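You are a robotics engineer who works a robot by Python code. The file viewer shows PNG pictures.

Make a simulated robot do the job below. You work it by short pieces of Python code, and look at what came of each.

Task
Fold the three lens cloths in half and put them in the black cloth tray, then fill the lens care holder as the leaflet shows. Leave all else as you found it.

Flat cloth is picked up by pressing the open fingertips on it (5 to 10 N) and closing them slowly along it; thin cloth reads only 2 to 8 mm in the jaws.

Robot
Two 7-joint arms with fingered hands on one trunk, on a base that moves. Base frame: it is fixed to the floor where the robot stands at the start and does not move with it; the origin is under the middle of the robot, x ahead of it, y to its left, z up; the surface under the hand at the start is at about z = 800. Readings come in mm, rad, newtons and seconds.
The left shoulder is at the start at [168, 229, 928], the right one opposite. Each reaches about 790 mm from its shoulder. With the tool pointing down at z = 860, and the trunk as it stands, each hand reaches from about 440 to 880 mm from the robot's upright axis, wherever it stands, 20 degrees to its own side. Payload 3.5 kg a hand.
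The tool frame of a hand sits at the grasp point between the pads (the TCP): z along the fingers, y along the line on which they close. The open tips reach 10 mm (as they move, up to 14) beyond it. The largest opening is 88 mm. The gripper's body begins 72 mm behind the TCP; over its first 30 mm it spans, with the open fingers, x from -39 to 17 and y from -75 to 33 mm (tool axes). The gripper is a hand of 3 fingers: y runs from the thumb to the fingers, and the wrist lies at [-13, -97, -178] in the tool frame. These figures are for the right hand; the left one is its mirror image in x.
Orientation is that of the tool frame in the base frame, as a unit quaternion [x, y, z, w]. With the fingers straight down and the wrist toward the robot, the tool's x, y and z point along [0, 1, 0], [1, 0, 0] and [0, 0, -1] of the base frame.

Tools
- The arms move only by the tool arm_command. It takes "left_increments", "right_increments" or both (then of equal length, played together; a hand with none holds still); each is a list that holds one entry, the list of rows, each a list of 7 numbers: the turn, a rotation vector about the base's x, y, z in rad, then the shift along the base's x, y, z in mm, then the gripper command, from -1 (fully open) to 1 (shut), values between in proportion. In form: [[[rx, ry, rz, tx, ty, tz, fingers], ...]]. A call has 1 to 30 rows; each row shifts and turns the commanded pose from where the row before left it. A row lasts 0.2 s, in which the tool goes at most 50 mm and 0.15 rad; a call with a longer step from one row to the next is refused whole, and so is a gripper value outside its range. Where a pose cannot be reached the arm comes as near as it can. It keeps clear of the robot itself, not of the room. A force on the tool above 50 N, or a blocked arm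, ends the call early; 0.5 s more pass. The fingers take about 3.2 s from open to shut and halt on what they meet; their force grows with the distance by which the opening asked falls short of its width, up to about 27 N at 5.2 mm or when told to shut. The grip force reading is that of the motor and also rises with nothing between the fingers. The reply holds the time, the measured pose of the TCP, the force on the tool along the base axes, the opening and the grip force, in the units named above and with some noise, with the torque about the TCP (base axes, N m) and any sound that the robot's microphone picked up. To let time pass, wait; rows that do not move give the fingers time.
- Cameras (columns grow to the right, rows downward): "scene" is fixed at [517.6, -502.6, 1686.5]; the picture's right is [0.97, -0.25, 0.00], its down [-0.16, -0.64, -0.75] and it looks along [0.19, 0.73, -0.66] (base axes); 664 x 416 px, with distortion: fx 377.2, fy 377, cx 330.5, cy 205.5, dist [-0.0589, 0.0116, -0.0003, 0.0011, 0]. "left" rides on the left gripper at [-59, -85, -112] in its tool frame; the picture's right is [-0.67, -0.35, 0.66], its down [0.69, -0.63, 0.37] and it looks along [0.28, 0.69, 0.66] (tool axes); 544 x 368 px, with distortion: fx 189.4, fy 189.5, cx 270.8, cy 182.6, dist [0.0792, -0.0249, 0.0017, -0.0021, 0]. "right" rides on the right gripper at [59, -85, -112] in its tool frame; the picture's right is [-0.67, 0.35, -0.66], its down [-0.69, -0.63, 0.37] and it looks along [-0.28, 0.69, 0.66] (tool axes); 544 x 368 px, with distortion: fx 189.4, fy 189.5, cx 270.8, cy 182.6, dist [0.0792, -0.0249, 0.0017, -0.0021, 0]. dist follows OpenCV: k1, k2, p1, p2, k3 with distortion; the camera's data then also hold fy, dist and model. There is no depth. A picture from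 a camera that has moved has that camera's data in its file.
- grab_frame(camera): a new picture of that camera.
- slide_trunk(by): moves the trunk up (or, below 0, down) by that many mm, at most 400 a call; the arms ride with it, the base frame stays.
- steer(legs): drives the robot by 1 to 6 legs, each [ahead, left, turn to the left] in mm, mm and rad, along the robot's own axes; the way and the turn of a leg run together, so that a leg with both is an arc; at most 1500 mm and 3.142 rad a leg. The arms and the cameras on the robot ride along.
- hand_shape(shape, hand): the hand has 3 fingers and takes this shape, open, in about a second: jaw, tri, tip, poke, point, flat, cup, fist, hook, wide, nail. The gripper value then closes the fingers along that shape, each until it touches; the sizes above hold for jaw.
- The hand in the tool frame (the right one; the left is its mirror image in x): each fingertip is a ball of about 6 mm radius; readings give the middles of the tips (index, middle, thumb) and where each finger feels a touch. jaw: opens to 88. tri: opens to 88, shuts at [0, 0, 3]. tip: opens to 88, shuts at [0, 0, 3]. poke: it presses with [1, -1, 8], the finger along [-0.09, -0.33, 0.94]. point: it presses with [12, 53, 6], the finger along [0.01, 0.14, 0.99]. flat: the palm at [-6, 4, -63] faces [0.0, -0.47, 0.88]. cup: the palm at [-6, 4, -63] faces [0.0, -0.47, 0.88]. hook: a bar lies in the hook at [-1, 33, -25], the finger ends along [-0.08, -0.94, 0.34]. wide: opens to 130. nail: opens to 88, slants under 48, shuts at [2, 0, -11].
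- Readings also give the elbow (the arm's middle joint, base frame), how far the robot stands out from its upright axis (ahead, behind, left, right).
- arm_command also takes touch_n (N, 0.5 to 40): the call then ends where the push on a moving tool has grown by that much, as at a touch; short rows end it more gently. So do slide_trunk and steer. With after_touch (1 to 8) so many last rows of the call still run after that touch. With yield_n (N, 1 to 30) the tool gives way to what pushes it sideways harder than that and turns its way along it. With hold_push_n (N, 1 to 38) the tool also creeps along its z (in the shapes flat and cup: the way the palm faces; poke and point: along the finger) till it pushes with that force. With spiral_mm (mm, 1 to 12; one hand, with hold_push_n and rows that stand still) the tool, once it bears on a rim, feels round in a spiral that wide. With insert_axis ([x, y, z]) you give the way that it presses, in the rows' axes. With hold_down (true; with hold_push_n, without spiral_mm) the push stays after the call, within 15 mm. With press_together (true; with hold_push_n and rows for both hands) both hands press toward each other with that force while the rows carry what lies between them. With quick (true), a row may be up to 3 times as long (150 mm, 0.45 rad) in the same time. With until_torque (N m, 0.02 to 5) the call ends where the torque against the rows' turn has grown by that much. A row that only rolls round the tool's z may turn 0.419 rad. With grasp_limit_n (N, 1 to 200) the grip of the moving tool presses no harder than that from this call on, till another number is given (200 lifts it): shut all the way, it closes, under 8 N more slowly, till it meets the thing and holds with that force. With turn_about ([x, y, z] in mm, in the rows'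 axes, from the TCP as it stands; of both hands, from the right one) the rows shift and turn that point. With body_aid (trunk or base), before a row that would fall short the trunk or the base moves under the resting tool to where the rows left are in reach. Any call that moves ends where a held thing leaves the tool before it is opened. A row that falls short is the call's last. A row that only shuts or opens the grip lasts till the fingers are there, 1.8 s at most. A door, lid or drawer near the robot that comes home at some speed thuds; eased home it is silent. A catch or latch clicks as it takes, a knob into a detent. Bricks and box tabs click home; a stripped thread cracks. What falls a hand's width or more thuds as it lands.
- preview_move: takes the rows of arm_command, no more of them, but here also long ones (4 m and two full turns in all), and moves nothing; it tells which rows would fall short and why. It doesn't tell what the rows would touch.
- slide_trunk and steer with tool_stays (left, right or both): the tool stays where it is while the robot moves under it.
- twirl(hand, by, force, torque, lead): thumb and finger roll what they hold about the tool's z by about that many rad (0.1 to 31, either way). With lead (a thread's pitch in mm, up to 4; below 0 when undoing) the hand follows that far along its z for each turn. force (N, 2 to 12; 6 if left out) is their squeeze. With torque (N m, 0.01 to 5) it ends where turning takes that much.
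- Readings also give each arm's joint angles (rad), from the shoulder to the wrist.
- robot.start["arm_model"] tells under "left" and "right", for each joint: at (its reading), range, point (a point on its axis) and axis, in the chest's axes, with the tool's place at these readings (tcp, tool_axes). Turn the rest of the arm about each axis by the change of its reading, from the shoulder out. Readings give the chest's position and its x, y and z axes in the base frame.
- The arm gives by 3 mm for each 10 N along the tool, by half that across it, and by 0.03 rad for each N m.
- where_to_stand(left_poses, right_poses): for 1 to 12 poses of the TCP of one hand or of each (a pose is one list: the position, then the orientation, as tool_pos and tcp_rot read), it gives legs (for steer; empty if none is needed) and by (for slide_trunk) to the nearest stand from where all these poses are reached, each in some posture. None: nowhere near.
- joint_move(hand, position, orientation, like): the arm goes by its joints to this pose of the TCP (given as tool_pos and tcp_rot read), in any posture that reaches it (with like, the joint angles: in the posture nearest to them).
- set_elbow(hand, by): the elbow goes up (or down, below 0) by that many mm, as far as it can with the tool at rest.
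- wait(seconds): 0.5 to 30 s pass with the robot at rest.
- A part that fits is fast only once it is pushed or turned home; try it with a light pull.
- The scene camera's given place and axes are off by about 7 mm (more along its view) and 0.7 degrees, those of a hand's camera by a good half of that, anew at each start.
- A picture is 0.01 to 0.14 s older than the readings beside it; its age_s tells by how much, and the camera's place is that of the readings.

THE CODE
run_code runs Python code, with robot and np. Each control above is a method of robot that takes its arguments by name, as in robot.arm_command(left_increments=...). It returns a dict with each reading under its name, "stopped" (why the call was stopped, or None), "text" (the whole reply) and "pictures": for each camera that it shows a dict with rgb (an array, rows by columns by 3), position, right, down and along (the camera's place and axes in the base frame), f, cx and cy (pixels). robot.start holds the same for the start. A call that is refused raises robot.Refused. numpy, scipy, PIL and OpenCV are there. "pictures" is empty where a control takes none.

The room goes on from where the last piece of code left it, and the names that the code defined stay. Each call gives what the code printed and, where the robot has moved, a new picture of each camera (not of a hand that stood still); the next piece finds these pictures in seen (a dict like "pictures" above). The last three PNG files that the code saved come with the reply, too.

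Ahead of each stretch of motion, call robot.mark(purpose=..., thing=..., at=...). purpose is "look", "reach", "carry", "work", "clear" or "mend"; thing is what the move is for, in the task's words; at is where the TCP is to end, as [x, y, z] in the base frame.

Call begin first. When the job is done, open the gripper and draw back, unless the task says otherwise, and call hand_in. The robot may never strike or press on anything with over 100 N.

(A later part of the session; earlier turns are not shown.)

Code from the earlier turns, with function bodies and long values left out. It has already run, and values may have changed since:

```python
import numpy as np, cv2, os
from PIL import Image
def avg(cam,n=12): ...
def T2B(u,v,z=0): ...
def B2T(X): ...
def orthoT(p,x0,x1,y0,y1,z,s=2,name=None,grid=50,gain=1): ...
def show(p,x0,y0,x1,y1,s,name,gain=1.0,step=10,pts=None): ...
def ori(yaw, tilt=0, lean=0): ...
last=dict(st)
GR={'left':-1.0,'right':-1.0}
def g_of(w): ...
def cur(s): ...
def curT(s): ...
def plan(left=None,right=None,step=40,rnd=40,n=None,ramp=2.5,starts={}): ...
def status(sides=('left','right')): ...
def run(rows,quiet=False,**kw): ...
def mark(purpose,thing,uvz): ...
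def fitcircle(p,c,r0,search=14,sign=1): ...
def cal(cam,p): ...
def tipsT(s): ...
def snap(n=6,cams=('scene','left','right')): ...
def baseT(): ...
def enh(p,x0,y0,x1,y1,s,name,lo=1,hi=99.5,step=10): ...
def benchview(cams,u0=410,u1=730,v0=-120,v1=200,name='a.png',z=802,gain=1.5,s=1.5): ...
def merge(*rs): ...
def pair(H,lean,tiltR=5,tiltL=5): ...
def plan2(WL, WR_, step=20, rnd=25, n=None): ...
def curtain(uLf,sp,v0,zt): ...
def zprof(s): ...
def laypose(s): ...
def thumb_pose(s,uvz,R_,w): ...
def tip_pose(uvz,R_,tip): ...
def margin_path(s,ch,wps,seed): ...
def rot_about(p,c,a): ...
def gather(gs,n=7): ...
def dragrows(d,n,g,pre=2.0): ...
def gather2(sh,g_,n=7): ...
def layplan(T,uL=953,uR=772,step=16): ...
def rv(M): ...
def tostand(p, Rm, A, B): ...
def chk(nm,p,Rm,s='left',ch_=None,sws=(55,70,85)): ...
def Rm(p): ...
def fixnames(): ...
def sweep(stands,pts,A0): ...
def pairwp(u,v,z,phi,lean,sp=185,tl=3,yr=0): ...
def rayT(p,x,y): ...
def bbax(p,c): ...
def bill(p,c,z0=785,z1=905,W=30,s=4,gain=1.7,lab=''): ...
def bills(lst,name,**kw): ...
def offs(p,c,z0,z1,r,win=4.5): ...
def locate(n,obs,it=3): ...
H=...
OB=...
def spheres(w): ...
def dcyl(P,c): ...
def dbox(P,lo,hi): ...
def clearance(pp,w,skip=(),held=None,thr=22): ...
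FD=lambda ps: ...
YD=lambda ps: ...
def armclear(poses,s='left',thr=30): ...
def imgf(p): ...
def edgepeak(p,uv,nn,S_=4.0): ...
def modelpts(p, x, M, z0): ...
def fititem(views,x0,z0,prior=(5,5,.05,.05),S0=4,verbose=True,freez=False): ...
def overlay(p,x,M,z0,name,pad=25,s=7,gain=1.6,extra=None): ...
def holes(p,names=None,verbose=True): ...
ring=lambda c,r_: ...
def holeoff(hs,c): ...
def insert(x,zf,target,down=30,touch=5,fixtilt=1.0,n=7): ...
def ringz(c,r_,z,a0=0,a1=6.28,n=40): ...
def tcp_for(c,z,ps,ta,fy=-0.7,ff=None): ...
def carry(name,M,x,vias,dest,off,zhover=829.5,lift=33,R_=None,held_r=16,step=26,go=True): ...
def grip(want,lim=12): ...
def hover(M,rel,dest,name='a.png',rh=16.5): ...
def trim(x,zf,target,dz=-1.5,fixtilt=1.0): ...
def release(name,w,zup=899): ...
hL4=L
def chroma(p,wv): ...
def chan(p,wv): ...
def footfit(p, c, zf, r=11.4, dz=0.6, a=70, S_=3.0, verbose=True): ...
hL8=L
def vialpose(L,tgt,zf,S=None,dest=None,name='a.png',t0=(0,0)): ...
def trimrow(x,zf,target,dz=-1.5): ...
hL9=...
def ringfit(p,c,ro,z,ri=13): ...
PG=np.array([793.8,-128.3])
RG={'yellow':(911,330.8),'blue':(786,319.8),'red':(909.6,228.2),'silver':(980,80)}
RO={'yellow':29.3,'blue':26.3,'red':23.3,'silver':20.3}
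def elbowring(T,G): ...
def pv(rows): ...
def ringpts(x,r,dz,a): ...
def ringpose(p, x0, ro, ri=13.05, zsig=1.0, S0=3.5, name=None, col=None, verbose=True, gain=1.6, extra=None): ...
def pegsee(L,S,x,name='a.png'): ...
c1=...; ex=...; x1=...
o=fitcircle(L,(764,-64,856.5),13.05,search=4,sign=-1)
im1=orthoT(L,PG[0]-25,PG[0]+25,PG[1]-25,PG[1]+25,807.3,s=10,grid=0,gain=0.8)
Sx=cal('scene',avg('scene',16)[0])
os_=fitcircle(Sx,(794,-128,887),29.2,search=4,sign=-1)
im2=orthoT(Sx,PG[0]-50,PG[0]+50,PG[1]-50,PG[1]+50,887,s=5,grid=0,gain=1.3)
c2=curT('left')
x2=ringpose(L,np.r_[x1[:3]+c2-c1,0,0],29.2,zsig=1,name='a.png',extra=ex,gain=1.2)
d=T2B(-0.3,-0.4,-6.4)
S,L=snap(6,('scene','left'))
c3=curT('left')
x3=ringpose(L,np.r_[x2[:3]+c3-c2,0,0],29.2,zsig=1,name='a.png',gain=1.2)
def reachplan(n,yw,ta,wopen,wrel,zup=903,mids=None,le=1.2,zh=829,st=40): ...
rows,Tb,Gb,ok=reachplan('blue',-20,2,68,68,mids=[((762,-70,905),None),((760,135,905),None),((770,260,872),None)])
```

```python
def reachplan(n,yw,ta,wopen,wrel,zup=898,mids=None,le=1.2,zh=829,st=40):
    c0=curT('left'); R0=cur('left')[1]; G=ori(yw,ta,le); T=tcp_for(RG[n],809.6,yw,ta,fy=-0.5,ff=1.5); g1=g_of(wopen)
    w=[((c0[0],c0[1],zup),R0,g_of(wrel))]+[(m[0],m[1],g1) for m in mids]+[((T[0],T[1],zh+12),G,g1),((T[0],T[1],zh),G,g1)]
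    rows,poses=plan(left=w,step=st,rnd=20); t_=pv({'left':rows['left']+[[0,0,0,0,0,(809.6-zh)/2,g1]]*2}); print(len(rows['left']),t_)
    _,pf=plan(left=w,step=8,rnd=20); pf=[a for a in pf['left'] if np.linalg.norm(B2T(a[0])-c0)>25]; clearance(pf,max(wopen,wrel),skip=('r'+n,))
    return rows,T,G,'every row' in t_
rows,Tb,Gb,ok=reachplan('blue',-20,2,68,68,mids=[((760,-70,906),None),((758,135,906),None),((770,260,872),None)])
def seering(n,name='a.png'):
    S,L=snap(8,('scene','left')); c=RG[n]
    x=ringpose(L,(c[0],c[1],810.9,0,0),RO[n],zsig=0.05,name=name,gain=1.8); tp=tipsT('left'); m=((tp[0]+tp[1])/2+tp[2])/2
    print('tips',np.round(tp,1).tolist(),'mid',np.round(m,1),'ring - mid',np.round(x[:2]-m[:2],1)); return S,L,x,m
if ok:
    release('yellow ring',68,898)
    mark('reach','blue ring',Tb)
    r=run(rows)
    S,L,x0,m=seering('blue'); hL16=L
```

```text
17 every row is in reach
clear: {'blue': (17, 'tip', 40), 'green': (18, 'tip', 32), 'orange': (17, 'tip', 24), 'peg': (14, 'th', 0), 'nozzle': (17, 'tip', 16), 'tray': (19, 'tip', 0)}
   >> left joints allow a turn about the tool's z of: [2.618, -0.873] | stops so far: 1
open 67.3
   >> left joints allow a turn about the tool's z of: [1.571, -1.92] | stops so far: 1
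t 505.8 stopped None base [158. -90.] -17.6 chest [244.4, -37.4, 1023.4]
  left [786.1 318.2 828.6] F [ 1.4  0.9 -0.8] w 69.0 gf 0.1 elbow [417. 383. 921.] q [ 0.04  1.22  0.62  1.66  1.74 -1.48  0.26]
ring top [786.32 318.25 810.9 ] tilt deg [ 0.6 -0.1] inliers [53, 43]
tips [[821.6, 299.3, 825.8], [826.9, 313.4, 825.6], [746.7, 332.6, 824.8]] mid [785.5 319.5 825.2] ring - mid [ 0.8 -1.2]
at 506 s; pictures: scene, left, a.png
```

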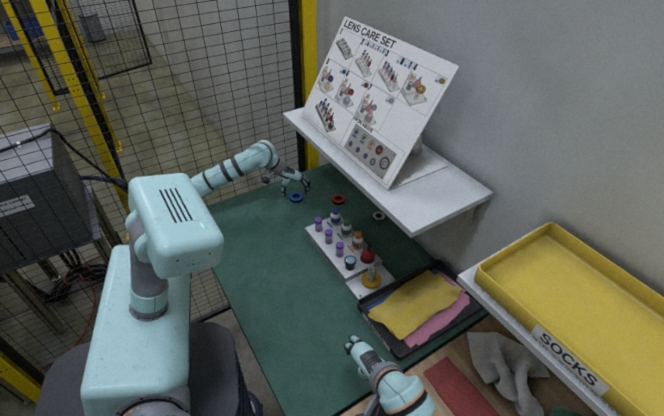

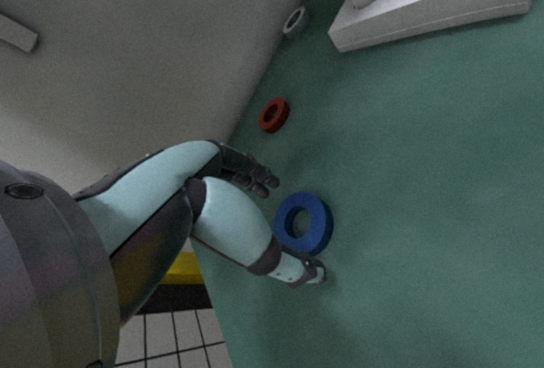

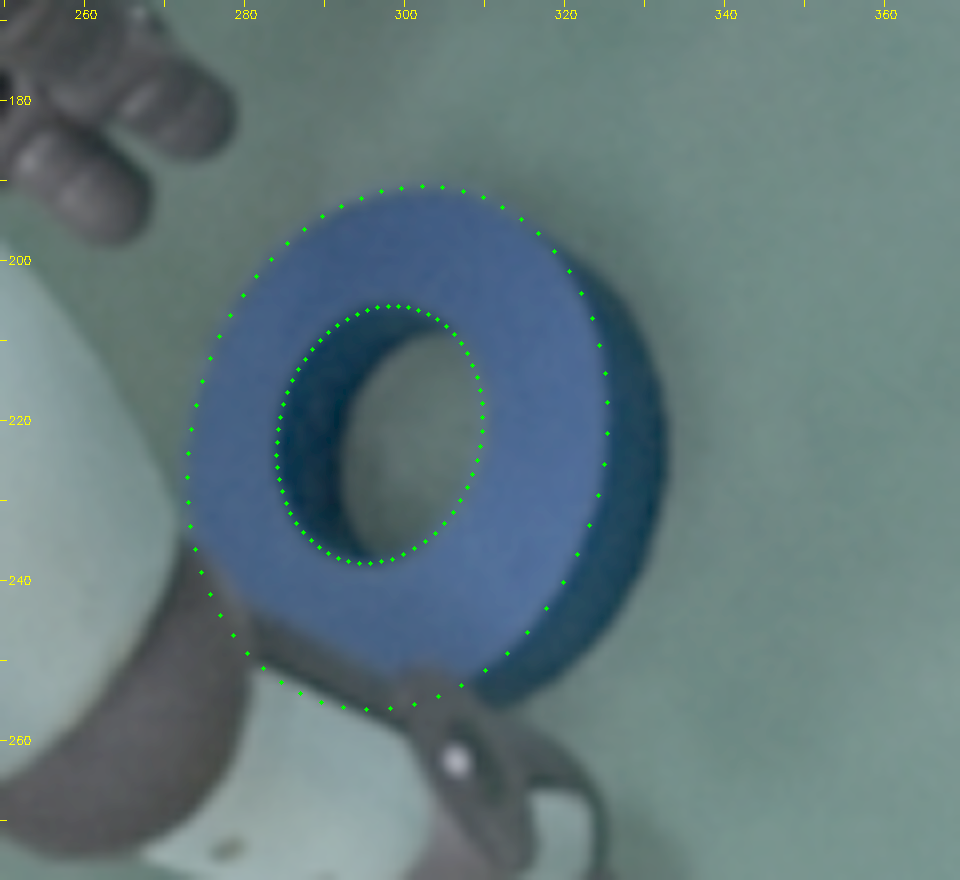

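```python
def pickring(n,x0,G,off=(-2.0,2.6),z=809.9,liftto=None):
    c=curT('left'); T=(x0[0]-off[0],x0[1]-off[1],z); g1=GR['left']
    mark('reach',n+' ring',T)
    rows,poses=plan(left=[((T[0],T[1],821),G,g1),(T,G,g1)],step=9,rnd=4); t_=pv(rows); print(t_)
    if 'every row' not in t_: return None
    r=run(rows,touch_n=5,quiet=True); print(np.round(tipsT('left'),1).tolist())
    r=grip(curT('left'),lim=12); status(['left'])
    S,L=snap(6,('scene','left')); c0=curT('left')
    x=ringpose(L,(c0[0]+off[0],c0[1]+off[1],810.9,0,0),RO[n],zsig=1,name='b.png'); print('rel',np.round(x[:3]-c0,2))
    return x
xg=pickring('blue',x0,Gb)
c0=curT('left'); R0=cur('left')[1]; rel3=xg[:3]-c0; PG2=np.array([793.8,-127.9]); tg=PG2-rel3[:2]
w2=[((c0[0],c0[1],838),R0,1),((772,230,885),None,1),((764,135,907),None,1),((764,-60,907),None,1),((tg[0],tg[1],902),R0,1),((tg[0],tg[1],886),R0,1)]
rows,poses=plan(left=w2,step=40,rnd=22); t_=pv({'left':rows['left']+[[0,0,0,0,0,-14.5,1.0]]*4}); print(t_); clearance(poses['left'],52,skip=('rblue',),held=(26.3,10,rel3[0],rel3[1]))
```

```text
every row is in reach
   >> left joints allow a turn about the tool's z of: [1.571, -1.92] | stops so far: 1
[[823.9, 296.7, 807.1], [829.1, 310.8, 806.9], [749.0, 330.1, 806.1]]
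   >> left joints allow a turn about the tool's z of: [1.571, -1.92] | stops so far: 1
grip at [787.9 315.7 810.3] w 43.2 gf 12.0 [[-5.4, 24.3, 3.2], [10.4, 25.3, 3.6], [0.4, -32.0, 1.9]] touch [[-4.7, 21.0, 2.7], [9.2, 22.5, 3.0], [-0.2, -29.1, 2.9]]
t 509.1 stopped None base [158. -90.] -17.6 chest [244.1, -37.5, 1023.4]
  left [787.9 315.7 810.3] F [1.  1.2 1.2] w 43.2 gf 12.0 elbow [417. 380. 911.] q [ 0.06  1.19  0.58  1.65  1.7  -1.44  0.24]
ring top [786.8  319.39 809.33] tilt deg [-1.2 -0.1] inliers [49, 31]
rel [-1.12  3.72 -0.97]
every row is in reach
clear: {'blue': (19, 'tip', 6), 'orange': (20, 'tip', 9), 'peg': (14, 'tip', 14), 'nozzle': (19, 'tip', 11), 'held-peg': (-37, 876, 14)}
at 509 s; pictures: scene, left, b.png
```

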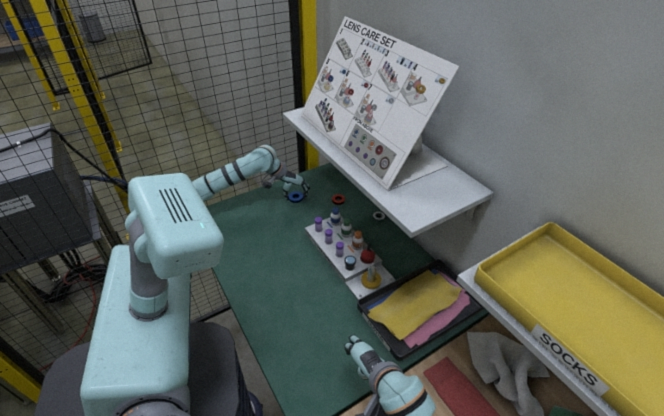

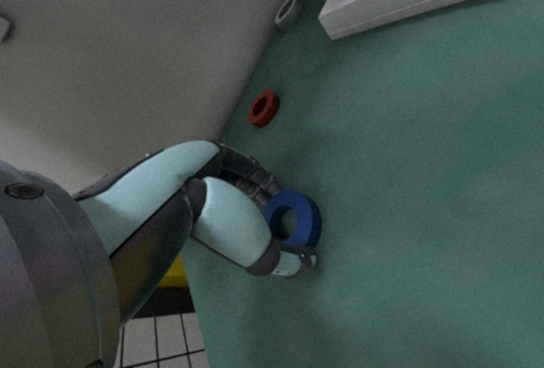

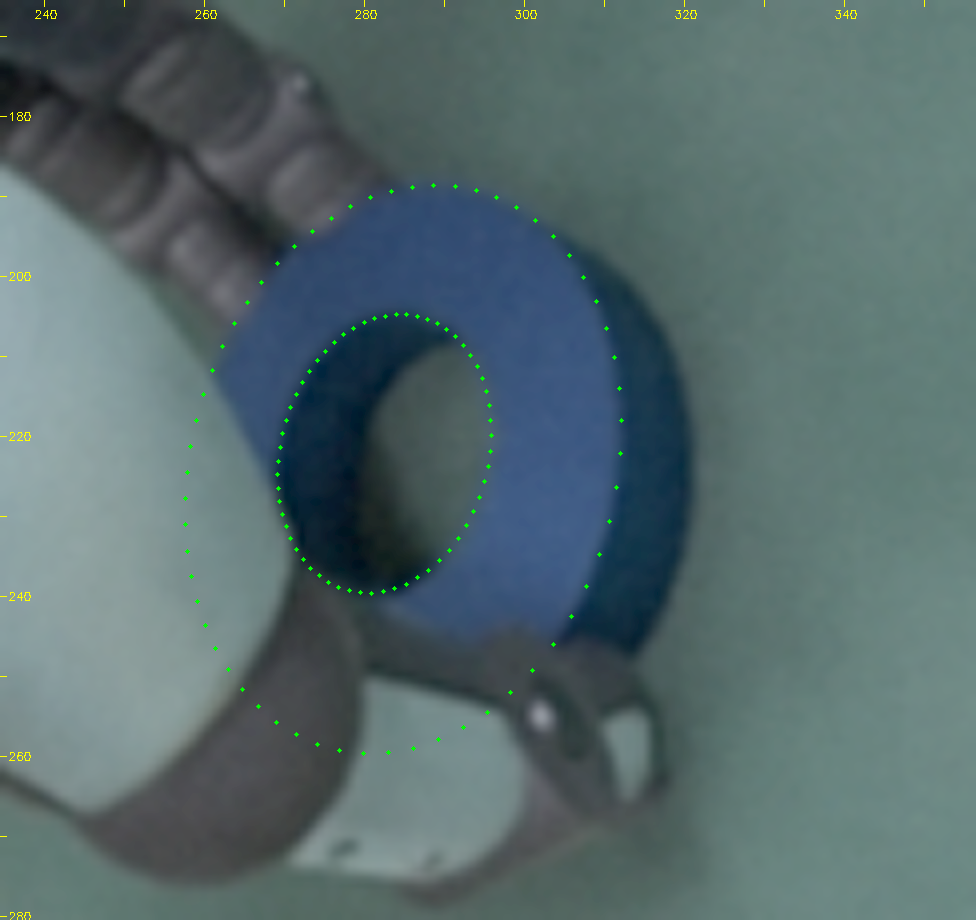

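```python
L=snap(6,('left',))[0]; xg=ringpose(L,np.r_[xg[:2],810.9,0,0],RO['blue'],zsig=0.02); rel3=xg[:3]-c0; tg=PG2-rel3[:2]; print(rel3,tg)
w2=[((c0[0],c0[1],838),R0,1),((772,230,885),None,1),((764,135,907),None,1),((764,-60,907),None,1),((tg[0],tg[1],902),R0,1),((tg[0],tg[1],886),R0,1)]
rows,poses=plan(left=w2,step=40,rnd=22); t_=pv({'left':rows['left']+[[0,0,0,0,0,-14.5,1.0]]*4}); print(t_)
def athover(n,rel3):
    S,L=snap(8,('scene','left')); c1=curT('left')
    x1=ringpose(L,np.r_[c1+rel3,0,0],RO[n],zsig=0.1,name='a.png',extra=ex,gain=1.3); print('rel',np.round(x1[:3]-c1,2),last['left_fingertips'],last.get('left_touch'))
    o=fitcircle(L,(763,-65,856.5),13.05,search=4,sign=-1); print('lens off',np.round(o[0][:2]-np.array(H['loupe']),2),round(o[1],2),o[2])
    return S,L,x1,c1
if 'every row' in t_:
    mark('carry','blue ring',(tg[0],tg[1],829))
    r=run(rows)
    S,L,x1,c1=athover('blue',rel3)
```

```text
ring top [785.4  319.16 810.9 ] tilt deg [ 0.  -0.4] inliers [45, 33]
[-2.5142626   3.48364042  0.59949456] [ 796.3142626  -131.38364042]
every row is in reach
   >> left joints allow a turn about the tool's z of: [2.269, -1.745] | stops so far: 1
t 513.2 stopped None base [158. -90.] -17.6 chest [245.8, -38.6, 1022.9]
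  left [ 796.8 -131.4  884.8] F [ 1.4  0.5 -0.7] w 42.8 gf 12.5 elbow [636. 176. 971.] q [ 1.41  0.93 -0.74  1.85  1.48 -1.93  1.6 ]
ring top [ 794.13 -127.97  885.39] tilt deg [-0.1 -0.4] inliers [24, 22]
rel [-2.65  3.41  0.59] [[-5.4, 24.3, 3.2], [10.4, 25.3, 3.6], [0.4, -32.0, 1.9]] [[-4.4, 20.7, 3.6], [9.2, 21.9, 2.2], [1.1, -27.7, 3.1]]
lens off [-1.3  -2.09] 13.03 0.8958333333333334
at 513 s; pictures: scene, left, a.png
```

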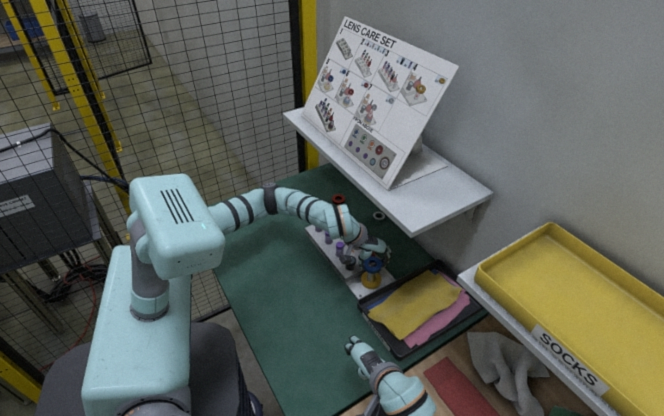

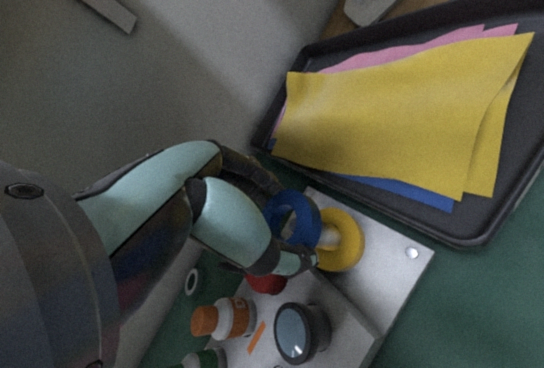

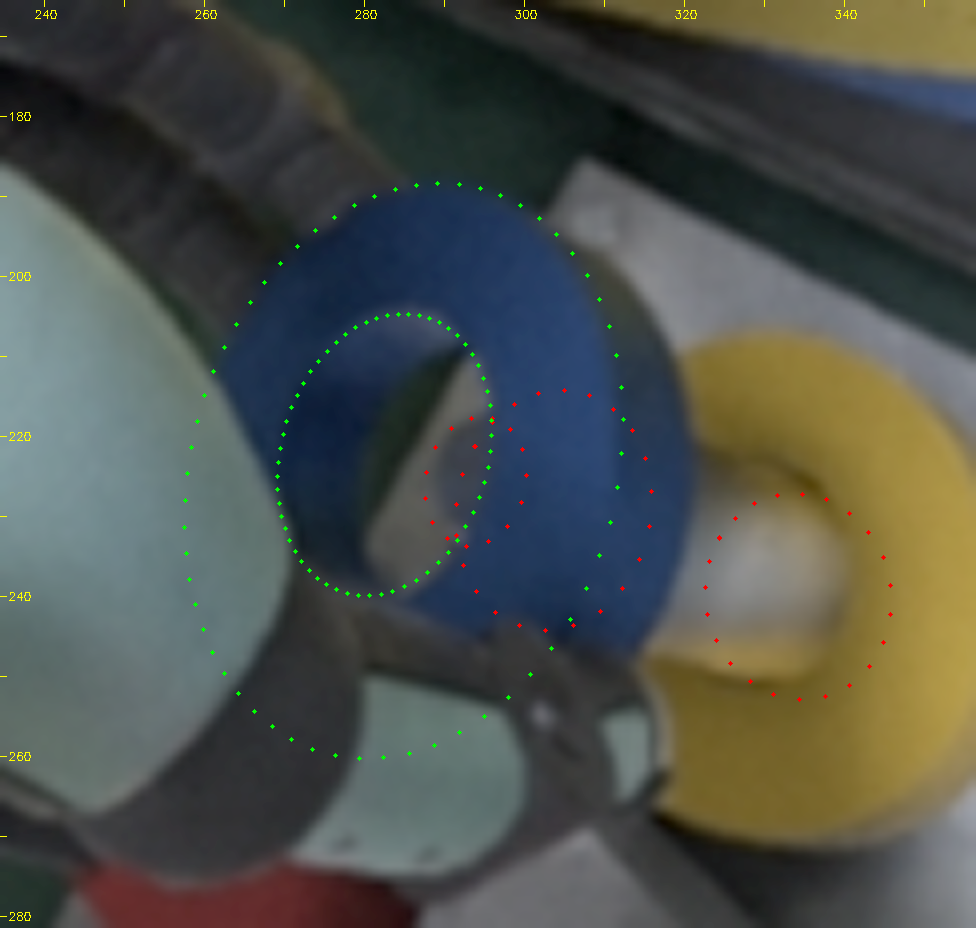

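```python
def down(zend,n=8):
    dz=(zend-curT('left')[2])/n; rows={'left':[[0,0,0,0,0,float(dz),1.0]]*n}; t_=pv(rows); print(t_)
    if 'every row' in t_: r=run(rows,touch_n=5); print(last['left_fingertips'],last.get('left_touch'))
down(829.0)
OB['ryellow']=[794.3,-126.9,29.3,818]; OB['rblue']=[794.3,-126.9,26.3,829]
rows,Tr,Gr,ok=reachplan('red',-20,2,62,62,mids=[((760,-70,906),None),((760,125,906),None),((800,205,884),None)])
S,L=snap(6,('scene','left')); Image.fromarray(show(L,230,160,360,290,7,None,1.3)).save('a.png')
```

```text
every row is in reach
   >> left joints allow a turn about the tool's z of: [2.443, -0.873] | stops so far: 1
t 515.8 stopped None base [158. -90.] -17.6 chest [245.6, -38.6, 1023.0]
  left [ 796.5 -131.5  830.1] F [ 1.1  1.4 -0.1] w 41.6 gf 11.9 elbow [627. 181. 940.] q [ 1.3   0.9  -0.77  1.85  1.32 -1.82  1.56]
[[-5.4, 24.3, 3.2], [9.3, 25.8, 4.0], [0.2, -31.4, 2.0]] [[-3.7, 22.3, 2.6], [8.2, 21.2, 4.0], [1.8, -28.2, 2.4]]
16 every row is in reach
clear: {'blue': (10, 'tip', 42), 'green': (19, 'tip', 30), 'orange': (19, 'tip', 22), 'peg': (15, 'tip', 2), 'nozzle': (19, 'tip', 14)}
at 516 s; pictures: scene, left, a.png
```

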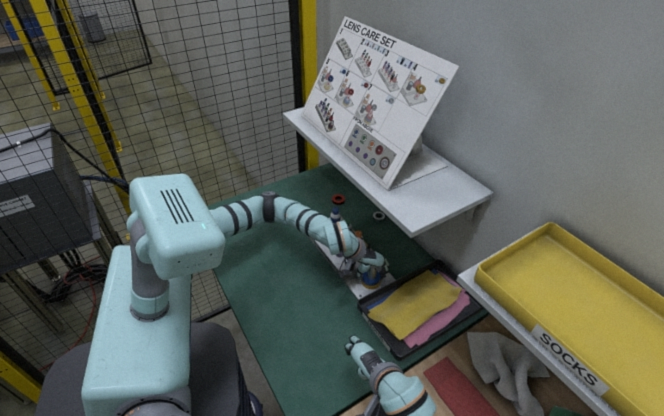

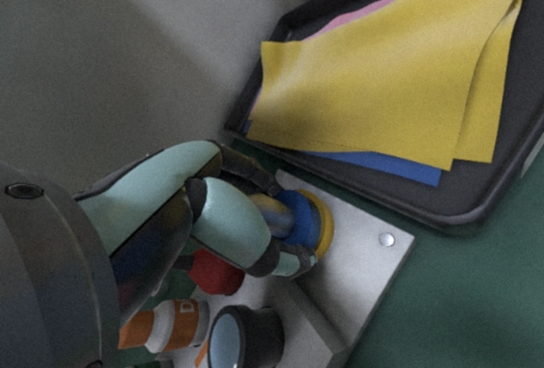

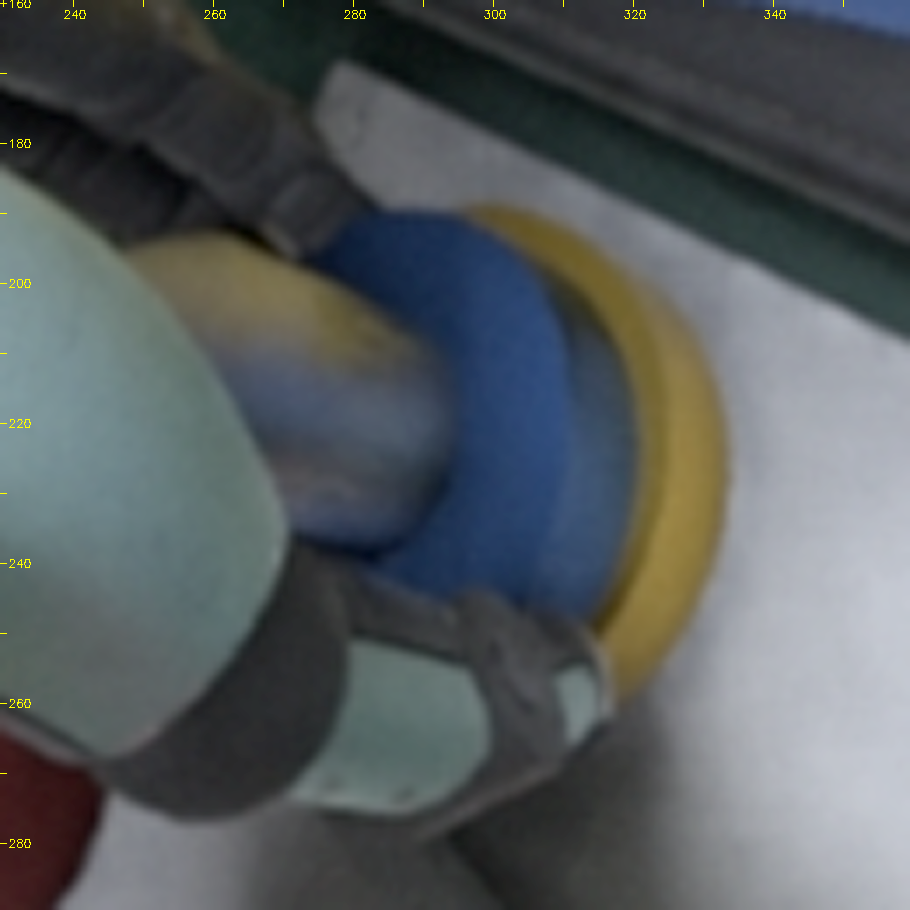

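```python
rows,Tr,Gr,ok=reachplan('red',-20,2,62,62,mids=[((760,-70,906),None),((758,135,907),None),((798,215,886),None)])
if ok:
    release('blue ring',62,898)
    mark('reach','red ring',Tr)
    r=run(rows)
    S,L,x0,m=seering('red'); hL17=L
```

```text
17 every row is in reach
clear: {'blue': (17, 'tip', 43), 'green': (20, 'tip', 30), 'orange': (20, 'tip', 23), 'peg': (15, 'tip', 2), 'nozzle': (20, 'tip', 15)}
   >> left joints allow a turn about the tool's z of: [2.443, -0.873] | stops so far: 1
open 61.1
   >> left joints allow a turn about the tool's z of: [0.873, -2.269] | stops so far: 1
t 521.6 stopped None base [158. -90.] -17.6 chest [244.8, -37.5, 1024.0]
  left [909.  226.7 828.5] F [ 0.8  1.2 -0.4] w 60.5 gf 0.0 elbow [537. 324. 950.] q [ 0.75  1.29 -0.1   1.31  1.63 -1.34  0.31]
ring top [909.71 227.37 810.89] tilt deg [ 0.8 -0.3] inliers [60, 37]
tips [[942.5, 209.3, 825.8], [946.6, 222.8, 826.6], [872.9, 239.9, 825.4]] mid [908.7 228.  825.8] ring - mid [ 1.  -0.6]
at 522 s; pictures: scene, left, a.png
```

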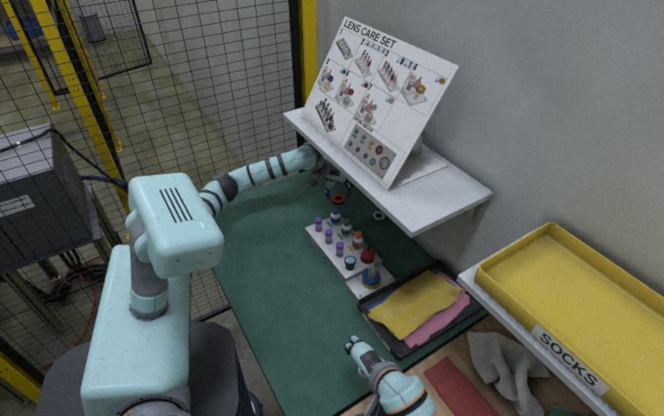

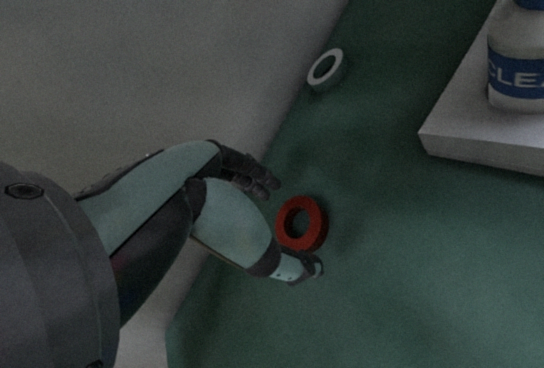

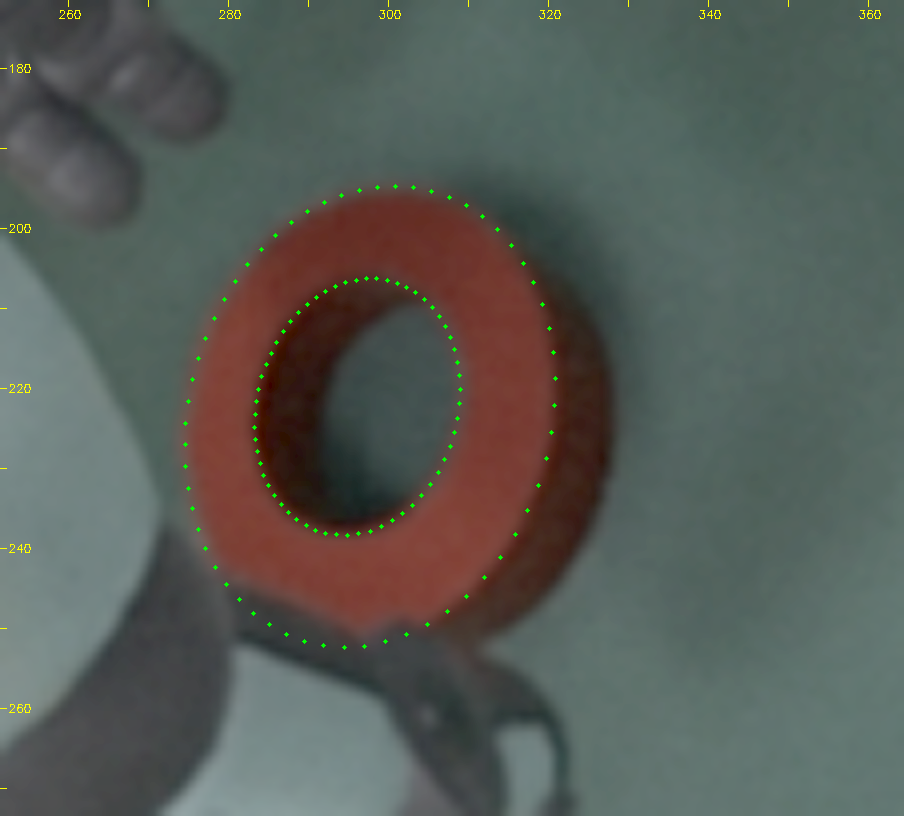

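```python
xg=pickring('red',x0,Gr,off=(-2.0,2.8))
c0=curT('left'); R0=cur('left')[1]
L=snap(6,('left',))[0]; xg=ringpose(L,np.r_[xg[:2],810.9,0,0],RO['red'],zsig=0.02); rel3=xg[:3]-c0; tg=PG2-rel3[:2]; print(rel3,tg)
w2=[((c0[0],c0[1],838),R0,1),((805,212,886),None,1),((762,135,907),None,1),((764,-60,907),None,1),((tg[0],tg[1],902),R0,1),((tg[0],tg[1],886),R0,1)]
rows,poses=plan(left=w2,step=40,rnd=22); t_=pv({'left':rows['left']+[[0,0,0,0,0,-12,1.0]]*4}); print(t_); clearance(plan(left=w2,step=8,rnd=22)[1]['left'],46,skip=('rred',),held=(23.3,10,rel3[0],rel3[1]))
```

```text
every row is in reach
   >> left joints allow a turn about the tool's z of: [0.873, -2.269] | stops so far: 1
[[945.5, 207.8, 807.2], [949.5, 221.4, 807.9], [875.7, 237.8, 807.0]]
   >> left joints allow a turn about the tool's z of: [0.873, -2.269] | stops so far: 1
grip at [911.5 224.8 810.3] w 38.8 gf 8.9 [[-5.6, 23.9, 3.4], [9.2, 25.2, 2.9], [0.6, -27.5, 1.8]] touch [[-3.0, 20.1, 3.2], [7.4, 21.6, 3.4], [-0.2, -25.1, 4.3]]
t 524.4 stopped None base [158. -90.] -17.6 chest [244.3, -37.7, 1024.1]
  left [911.5 224.8 810.3] F [0.2 0.9 2.4] w 38.8 gf 8.9 elbow [538. 321. 941.] q [ 0.75  1.26 -0.12  1.29  1.59 -1.31  0.3 ]
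ring top [912.12 228.06 808.8 ] tilt deg [-1.3 -1.1] inliers [48, 33]
rel [ 0.64  3.24 -1.5 ]
ring top [910.31 227.76 810.9 ] tilt deg [-0.1 -1.1] inliers [37, 34]
[-1.18360827  2.94767544  0.59927796] [ 794.98360827 -130.84767544]
every row is in reach
clear: {'blue': (19, 'tip', 27), 'peg': (12, 'tip', 67), 'nozzle': (20, 'tip', 55), 'held-peg': (-34, 876, 67)}
at 524 s; pictures: scene, left, b.png
```

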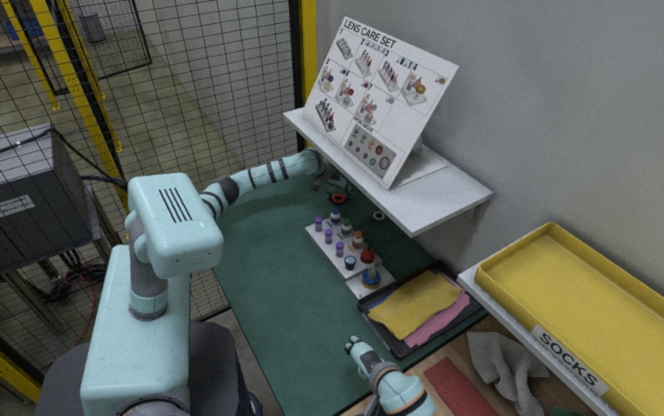

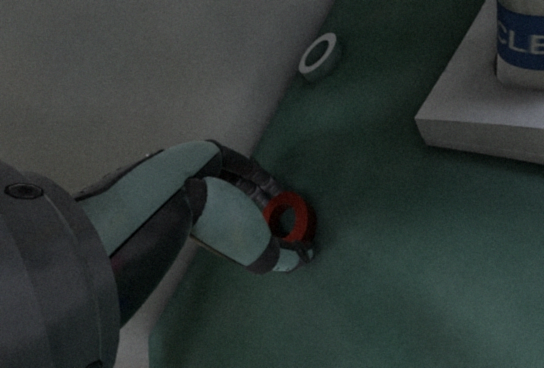

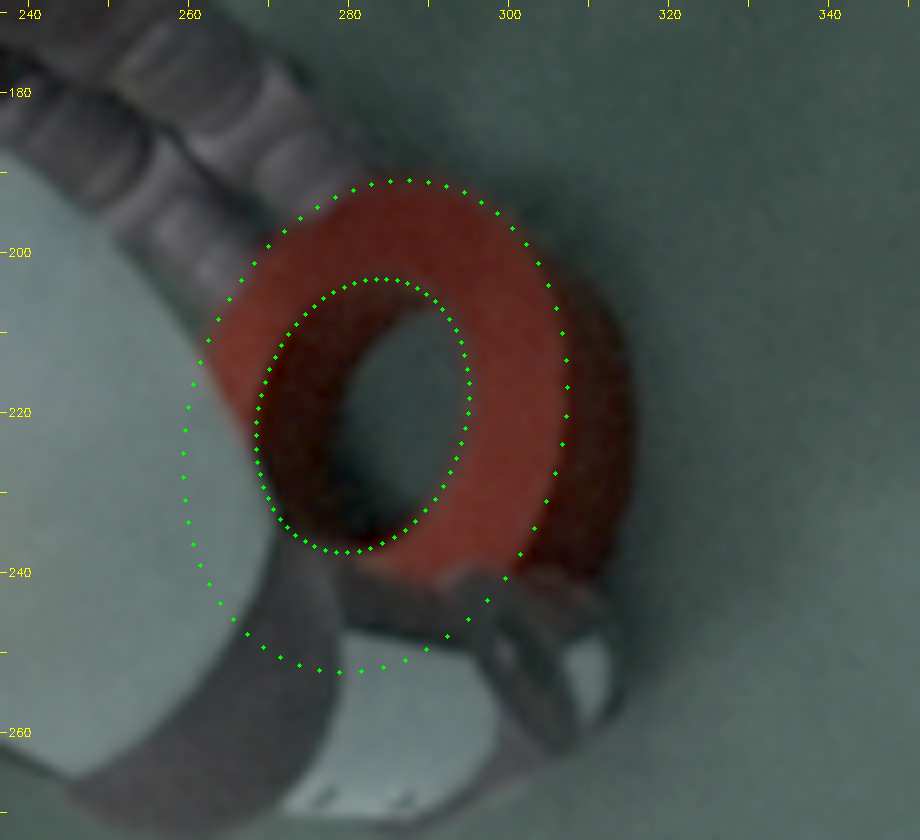

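```python
tg=PG2-np.array([-1.8,3.1])
w2=[((c0[0],c0[1],838),R0,1),((805,212,886),None,1),((762,135,907),None,1),((764,-60,907),None,1),((tg[0],tg[1],902),R0,1),((tg[0],tg[1],886),R0,1)]
rows,poses=plan(left=w2,step=40,rnd=22); t_=pv({'left':rows['left']+[[0,0,0,0,0,-12,1.0]]*4}); print(t_)
if 'every row' in t_:
    mark('carry','red ring',(tg[0],tg[1],840))
    r=run(rows)
    S,L,x1,c1=athover('red',rel3)
```

```text
every row is in reach
   >> left joints allow a turn about the tool's z of: [2.269, -1.745] | stops so far: 1
t 528.8 stopped None base [158. -90.] -17.6 chest [245.5, -38.5, 1023.6]
  left [ 796.3 -130.5  885.1] F [ 1.2  0.2 -1.4] w 38.3 gf 8.8 elbow [635. 177. 975.] q [ 1.42  0.94 -0.76  1.85  1.48 -1.92  1.6 ]
ring top [ 794.9  -128.83  885.69] tilt deg [ 1.  -3.2] inliers [26, 19]
rel [-1.42  1.68  0.59] [[-5.6, 23.9, 3.4], [9.2, 25.2, 2.9], [-0.8, -26.4, 1.8]] [[-3.7, 20.6, 3.1], [7.4, 20.9, 3.3], [-0.3, -23.2, 2.3]]
lens off [-1.52 -2.14] 13.03 0.9791666666666666
at 529 s; pictures: scene, left, a.png
```

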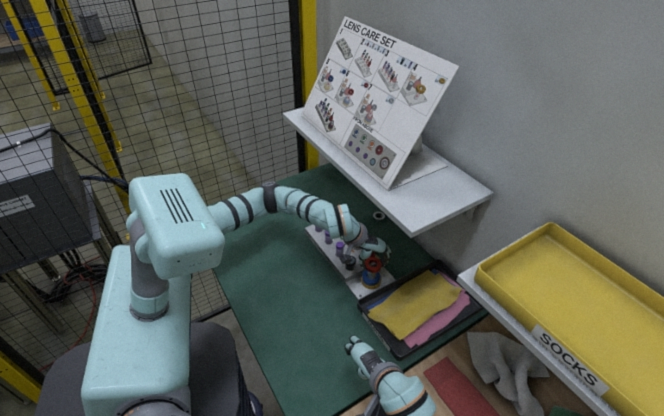

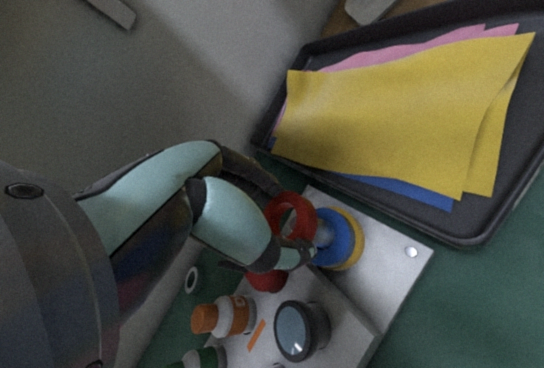

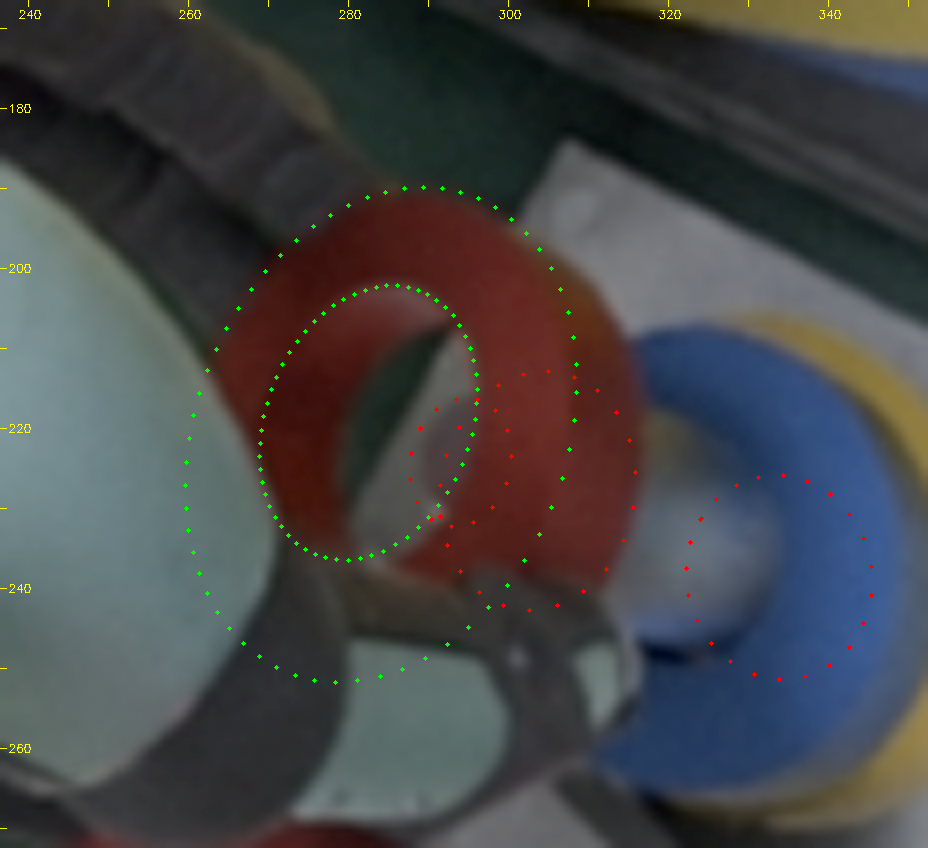

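```python
def down(zend,shift=(0,0),n=7):
    dz=(zend-curT('left')[2])/n; rows={'left':[[0,0,0]+[float(a) for a in T2B(shift[0],shift[1],dz)]+[1.0]]+[[0,0,0,0,0,float(dz),1.0]]*(n-1)}; t_=pv(rows); print(t_)
    if 'every row' in t_: r=run(rows,touch_n=5); print(last['left_fingertips'],last.get('left_touch'))
down(839.8,(-0.9,0.2))
OB['rred']=[794.3,-126.9,23.3,840]
S,L=snap(6,('scene','left')); Image.fromarray(show(L,230,160,360,290,7,None,1.3)).save('a.png')
for k in ('hL17',):
    x=ringpose(globals()[k],(980,80,810.9,0,0),20.3,zsig=0.02,name='b.png')
x=ringpose(hL8,(980,80,810.9,0,0),20.3,zsig=0.02);x=ringpose(hL4,(980,80,810.9,0,0),20.3,zsig=0.02)
for yw,ta in [(-20,2),(-30,2),(-40,2),(-40,6),(-50,6),(-55,10),(-65,10),(-75,12)]:
    G=ori(yw,ta,1.2); T=tcp_for(RG['silver'],809.8,yw,ta,fy=-0.5,ff=1.5); print(yw,ta,end=' '); clearance([(T2B(*T),G)],52,skip=('rsilver',),thr=25)
```

```text
every row is in reach
   >> left joints allow a turn about the tool's z of: [2.443, -1.047] | stops so far: 1
t 531.1 stopped None base [158. -90.] -17.6 chest [244.9, -38.8, 1023.8]
  left [ 795.3 -130.6  841.6] F [3.  0.5 2.8] w 38.8 gf 12.0 elbow [629. 181. 950.] q [ 1.33  0.92 -0.78  1.86  1.36 -1.83  1.58]
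[[-5.6, 23.9, 3.4], [9.2, 25.2, 2.9], [-0.3, -27.2, 1.6]] [[-3.6, 20.5, 3.0], [7.1, 20.9, 3.1], [0.6, -23.2, 1.7]]
ring top [980.56  79.42 810.9 ] tilt deg [ 0.3 -0.2] inliers [60, 60]
ring top [981.05  80.04 810.9 ] tilt deg [ 0.3 -0.1] inliers [60, 60]
ring top [979.29  79.67 810.9 ] tilt deg [0.4 0.2] inliers [60, 59]
-20 2 clear: {'wall': (-8, 'fing', 0)}
-30 2 clear: {'wall': (-7, 'fing', 0)}
-40 2 clear: {'wall': (-4, 'fing', 0)}
-40 6 clear: {'green': (24, 'cam', 0), 'wall': (-3, 'fing', 0)}
-50 6 clear: {'blue': (21, 'cam', 0), 'wall': (0, 'fing', 0)}
-55 10 clear: {'blue': (14, 'cam', 0), 'wall': (3, 'fing', 0)}
-65 10 clear: {'blue': (18, 'cam', 0), 'wall': (8, 'fing', 0)}
-75 12 clear: {'wall': (15, 'fing', 0)}
at 531 s; pictures: scene, left, a.png, b.png
```

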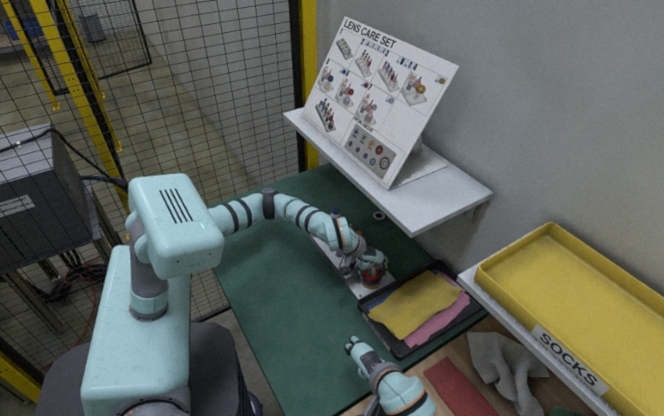

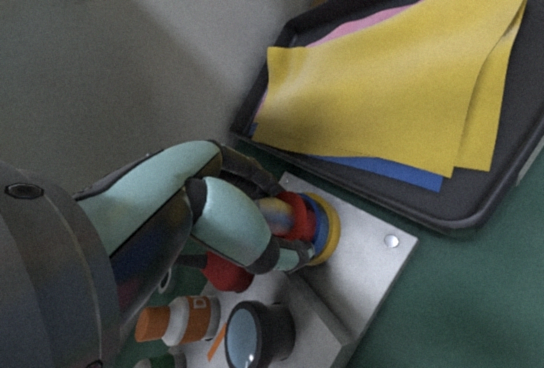

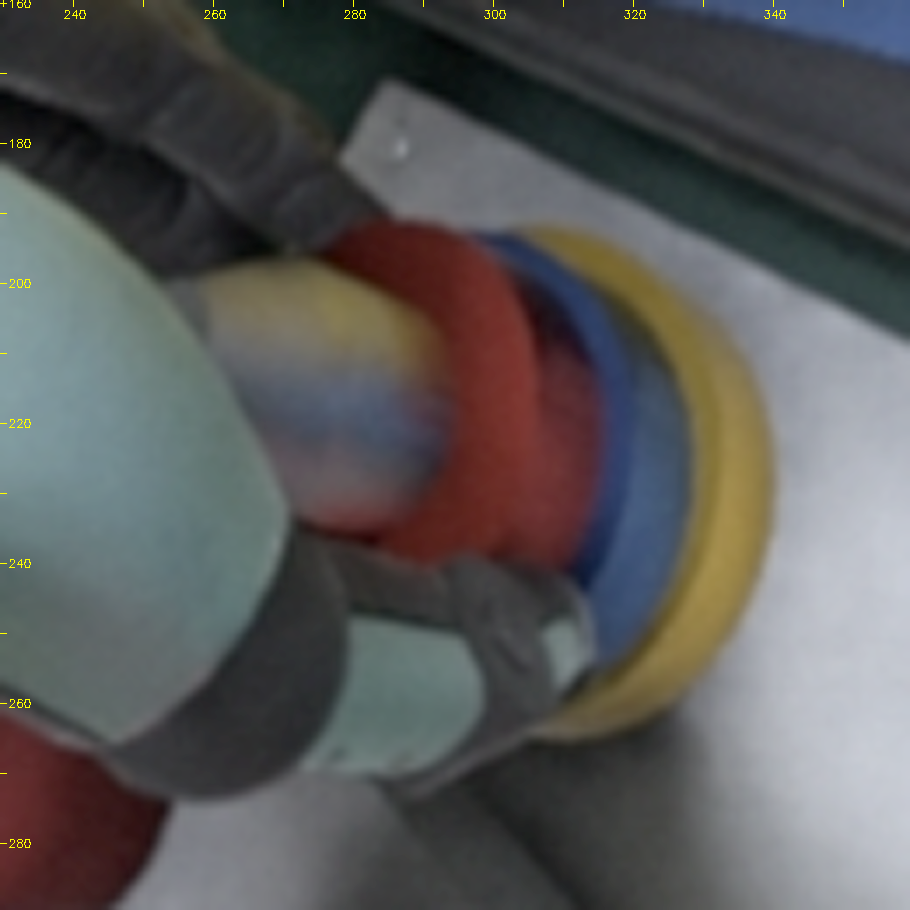

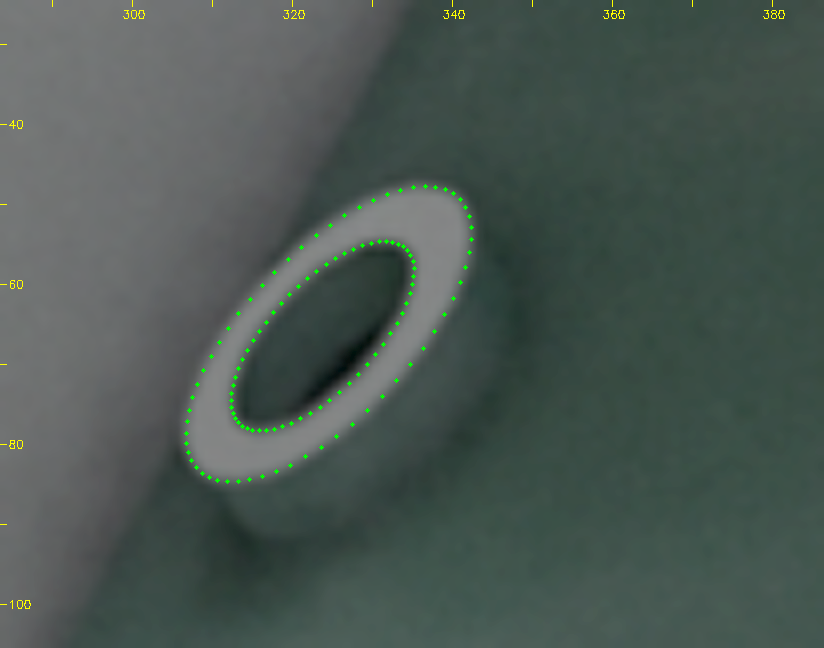

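```python
RG['silver']=(980.4,79.7)
Image.fromarray(np.hstack([orthoT(p,940,1050,20,150,800,s=4,grid=10,gain=2.0) for p in (hL17,hL8,hL9)])).save('a.png')
c0=curT('left'); R0=cur('left')[1]
def silverplan(yw,ta,le=1.2,st=40):
    G=ori(yw,ta,le); T=tcp_for(RG['silver'],810.2,yw,ta,fy=-2.0,ff=2.3); g1=g_of(54)
    w=[((c0[0],c0[1],898),R0,g_of(56)),((760,-70,906),R0,g1),((758,130,907),ori(-35,6),g1),((800,196,890),ori(-50,9),g1),((885,188,868),None,g1),((T[0]-8,T[1]+12,845),G,g1),((T[0],T[1],830),G,g1)]
    rows,poses=plan(left=w,step=st,rnd=20); t_=pv({'left':rows['left']+[[0,0,0,0,0,-10,g1]]*2})
    return rows,w,T,G,t_
for yw,ta in [(-65,6),(-65,10),(-75,4),(-75,8),(-75,12),(-85,8),(-85,12)]:
    rows,w,T,G,t_=silverplan(yw,ta); print(yw,ta,len(rows['left']),t_); clearance([a for a in plan(left=w+[(T,G,0)],step=8,rnd=20)[1]['left']][4:],54,skip=('rsilver',))
```

```text
-65 6 19 every row is in reach
clear: {'blue': (14, 'tip', 43), 'peg': (12, 'tip', 0), 'shelf': (12, 'wrist', 51), 'wall': (6, 'body', 82)}
-65 10 19 every row is in reach
clear: {'blue': (14, 'tip', 43), 'peg': (12, 'tip', 0), 'shelf': (12, 'wrist', 51), 'wall': (8, 'fing', 82)}
-75 4 19 left hand would fall short: row 18, 19 (row 18: the arm is stretched; short by 17.0 mm and 0.035 rad; the last pose is in reach with the trunk moved by -50.0 mm; with bod
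clear: {'blue': (14, 'tip', 43), 'peg': (12, 'tip', 0), 'shelf': (12, 'wrist', 51), 'wall': (4, 'body', 84)}
-75 8 19 left hand would fall short: row 19 (row 19: the arm is stretched; short by 7.0 mm and 0.0 rad; the last pose is in reach with the trunk moved by -50.0 mm; with body_aid t
clear: {'blue': (14, 'tip', 43), 'peg': (12, 'tip', 0), 'shelf': (12, 'wrist', 51), 'wall': (10, 'body', 84)}
-75 12 19 every row is in reach
clear: {'blue': (14, 'tip', 43), 'peg': (12, 'tip', 0), 'shelf': (12, 'wrist', 51), 'wall': (14, 'fing', 82)}
-85 8 21 left hand would fall short: row 19, 20, 21 (row 19: the arm is stretched; short by 5.0 mm and 0.017 rad; the last pose is in reach with the trunk moved by -50.0 mm; with 
clear: {'blue': (14, 'tip', 43), 'peg': (12, 'tip', 0), 'shelf': (12, 'wrist', 51), 'wall': (7, 'body', 91)}
-85 12 21 left hand would fall short: row 20, 21 (row 20: the arm is stretched; short by 10.0 mm and 0.035 rad; the last pose is in reach with the trunk moved by -50.0 mm; with bod
clear: {'blue': (14, 'tip', 43), 'peg': (12, 'tip', 0), 'shelf': (12, 'wrist', 51), 'wall': (16, 'body', 91)}
at 531 s; pictures: scene, a.png
```

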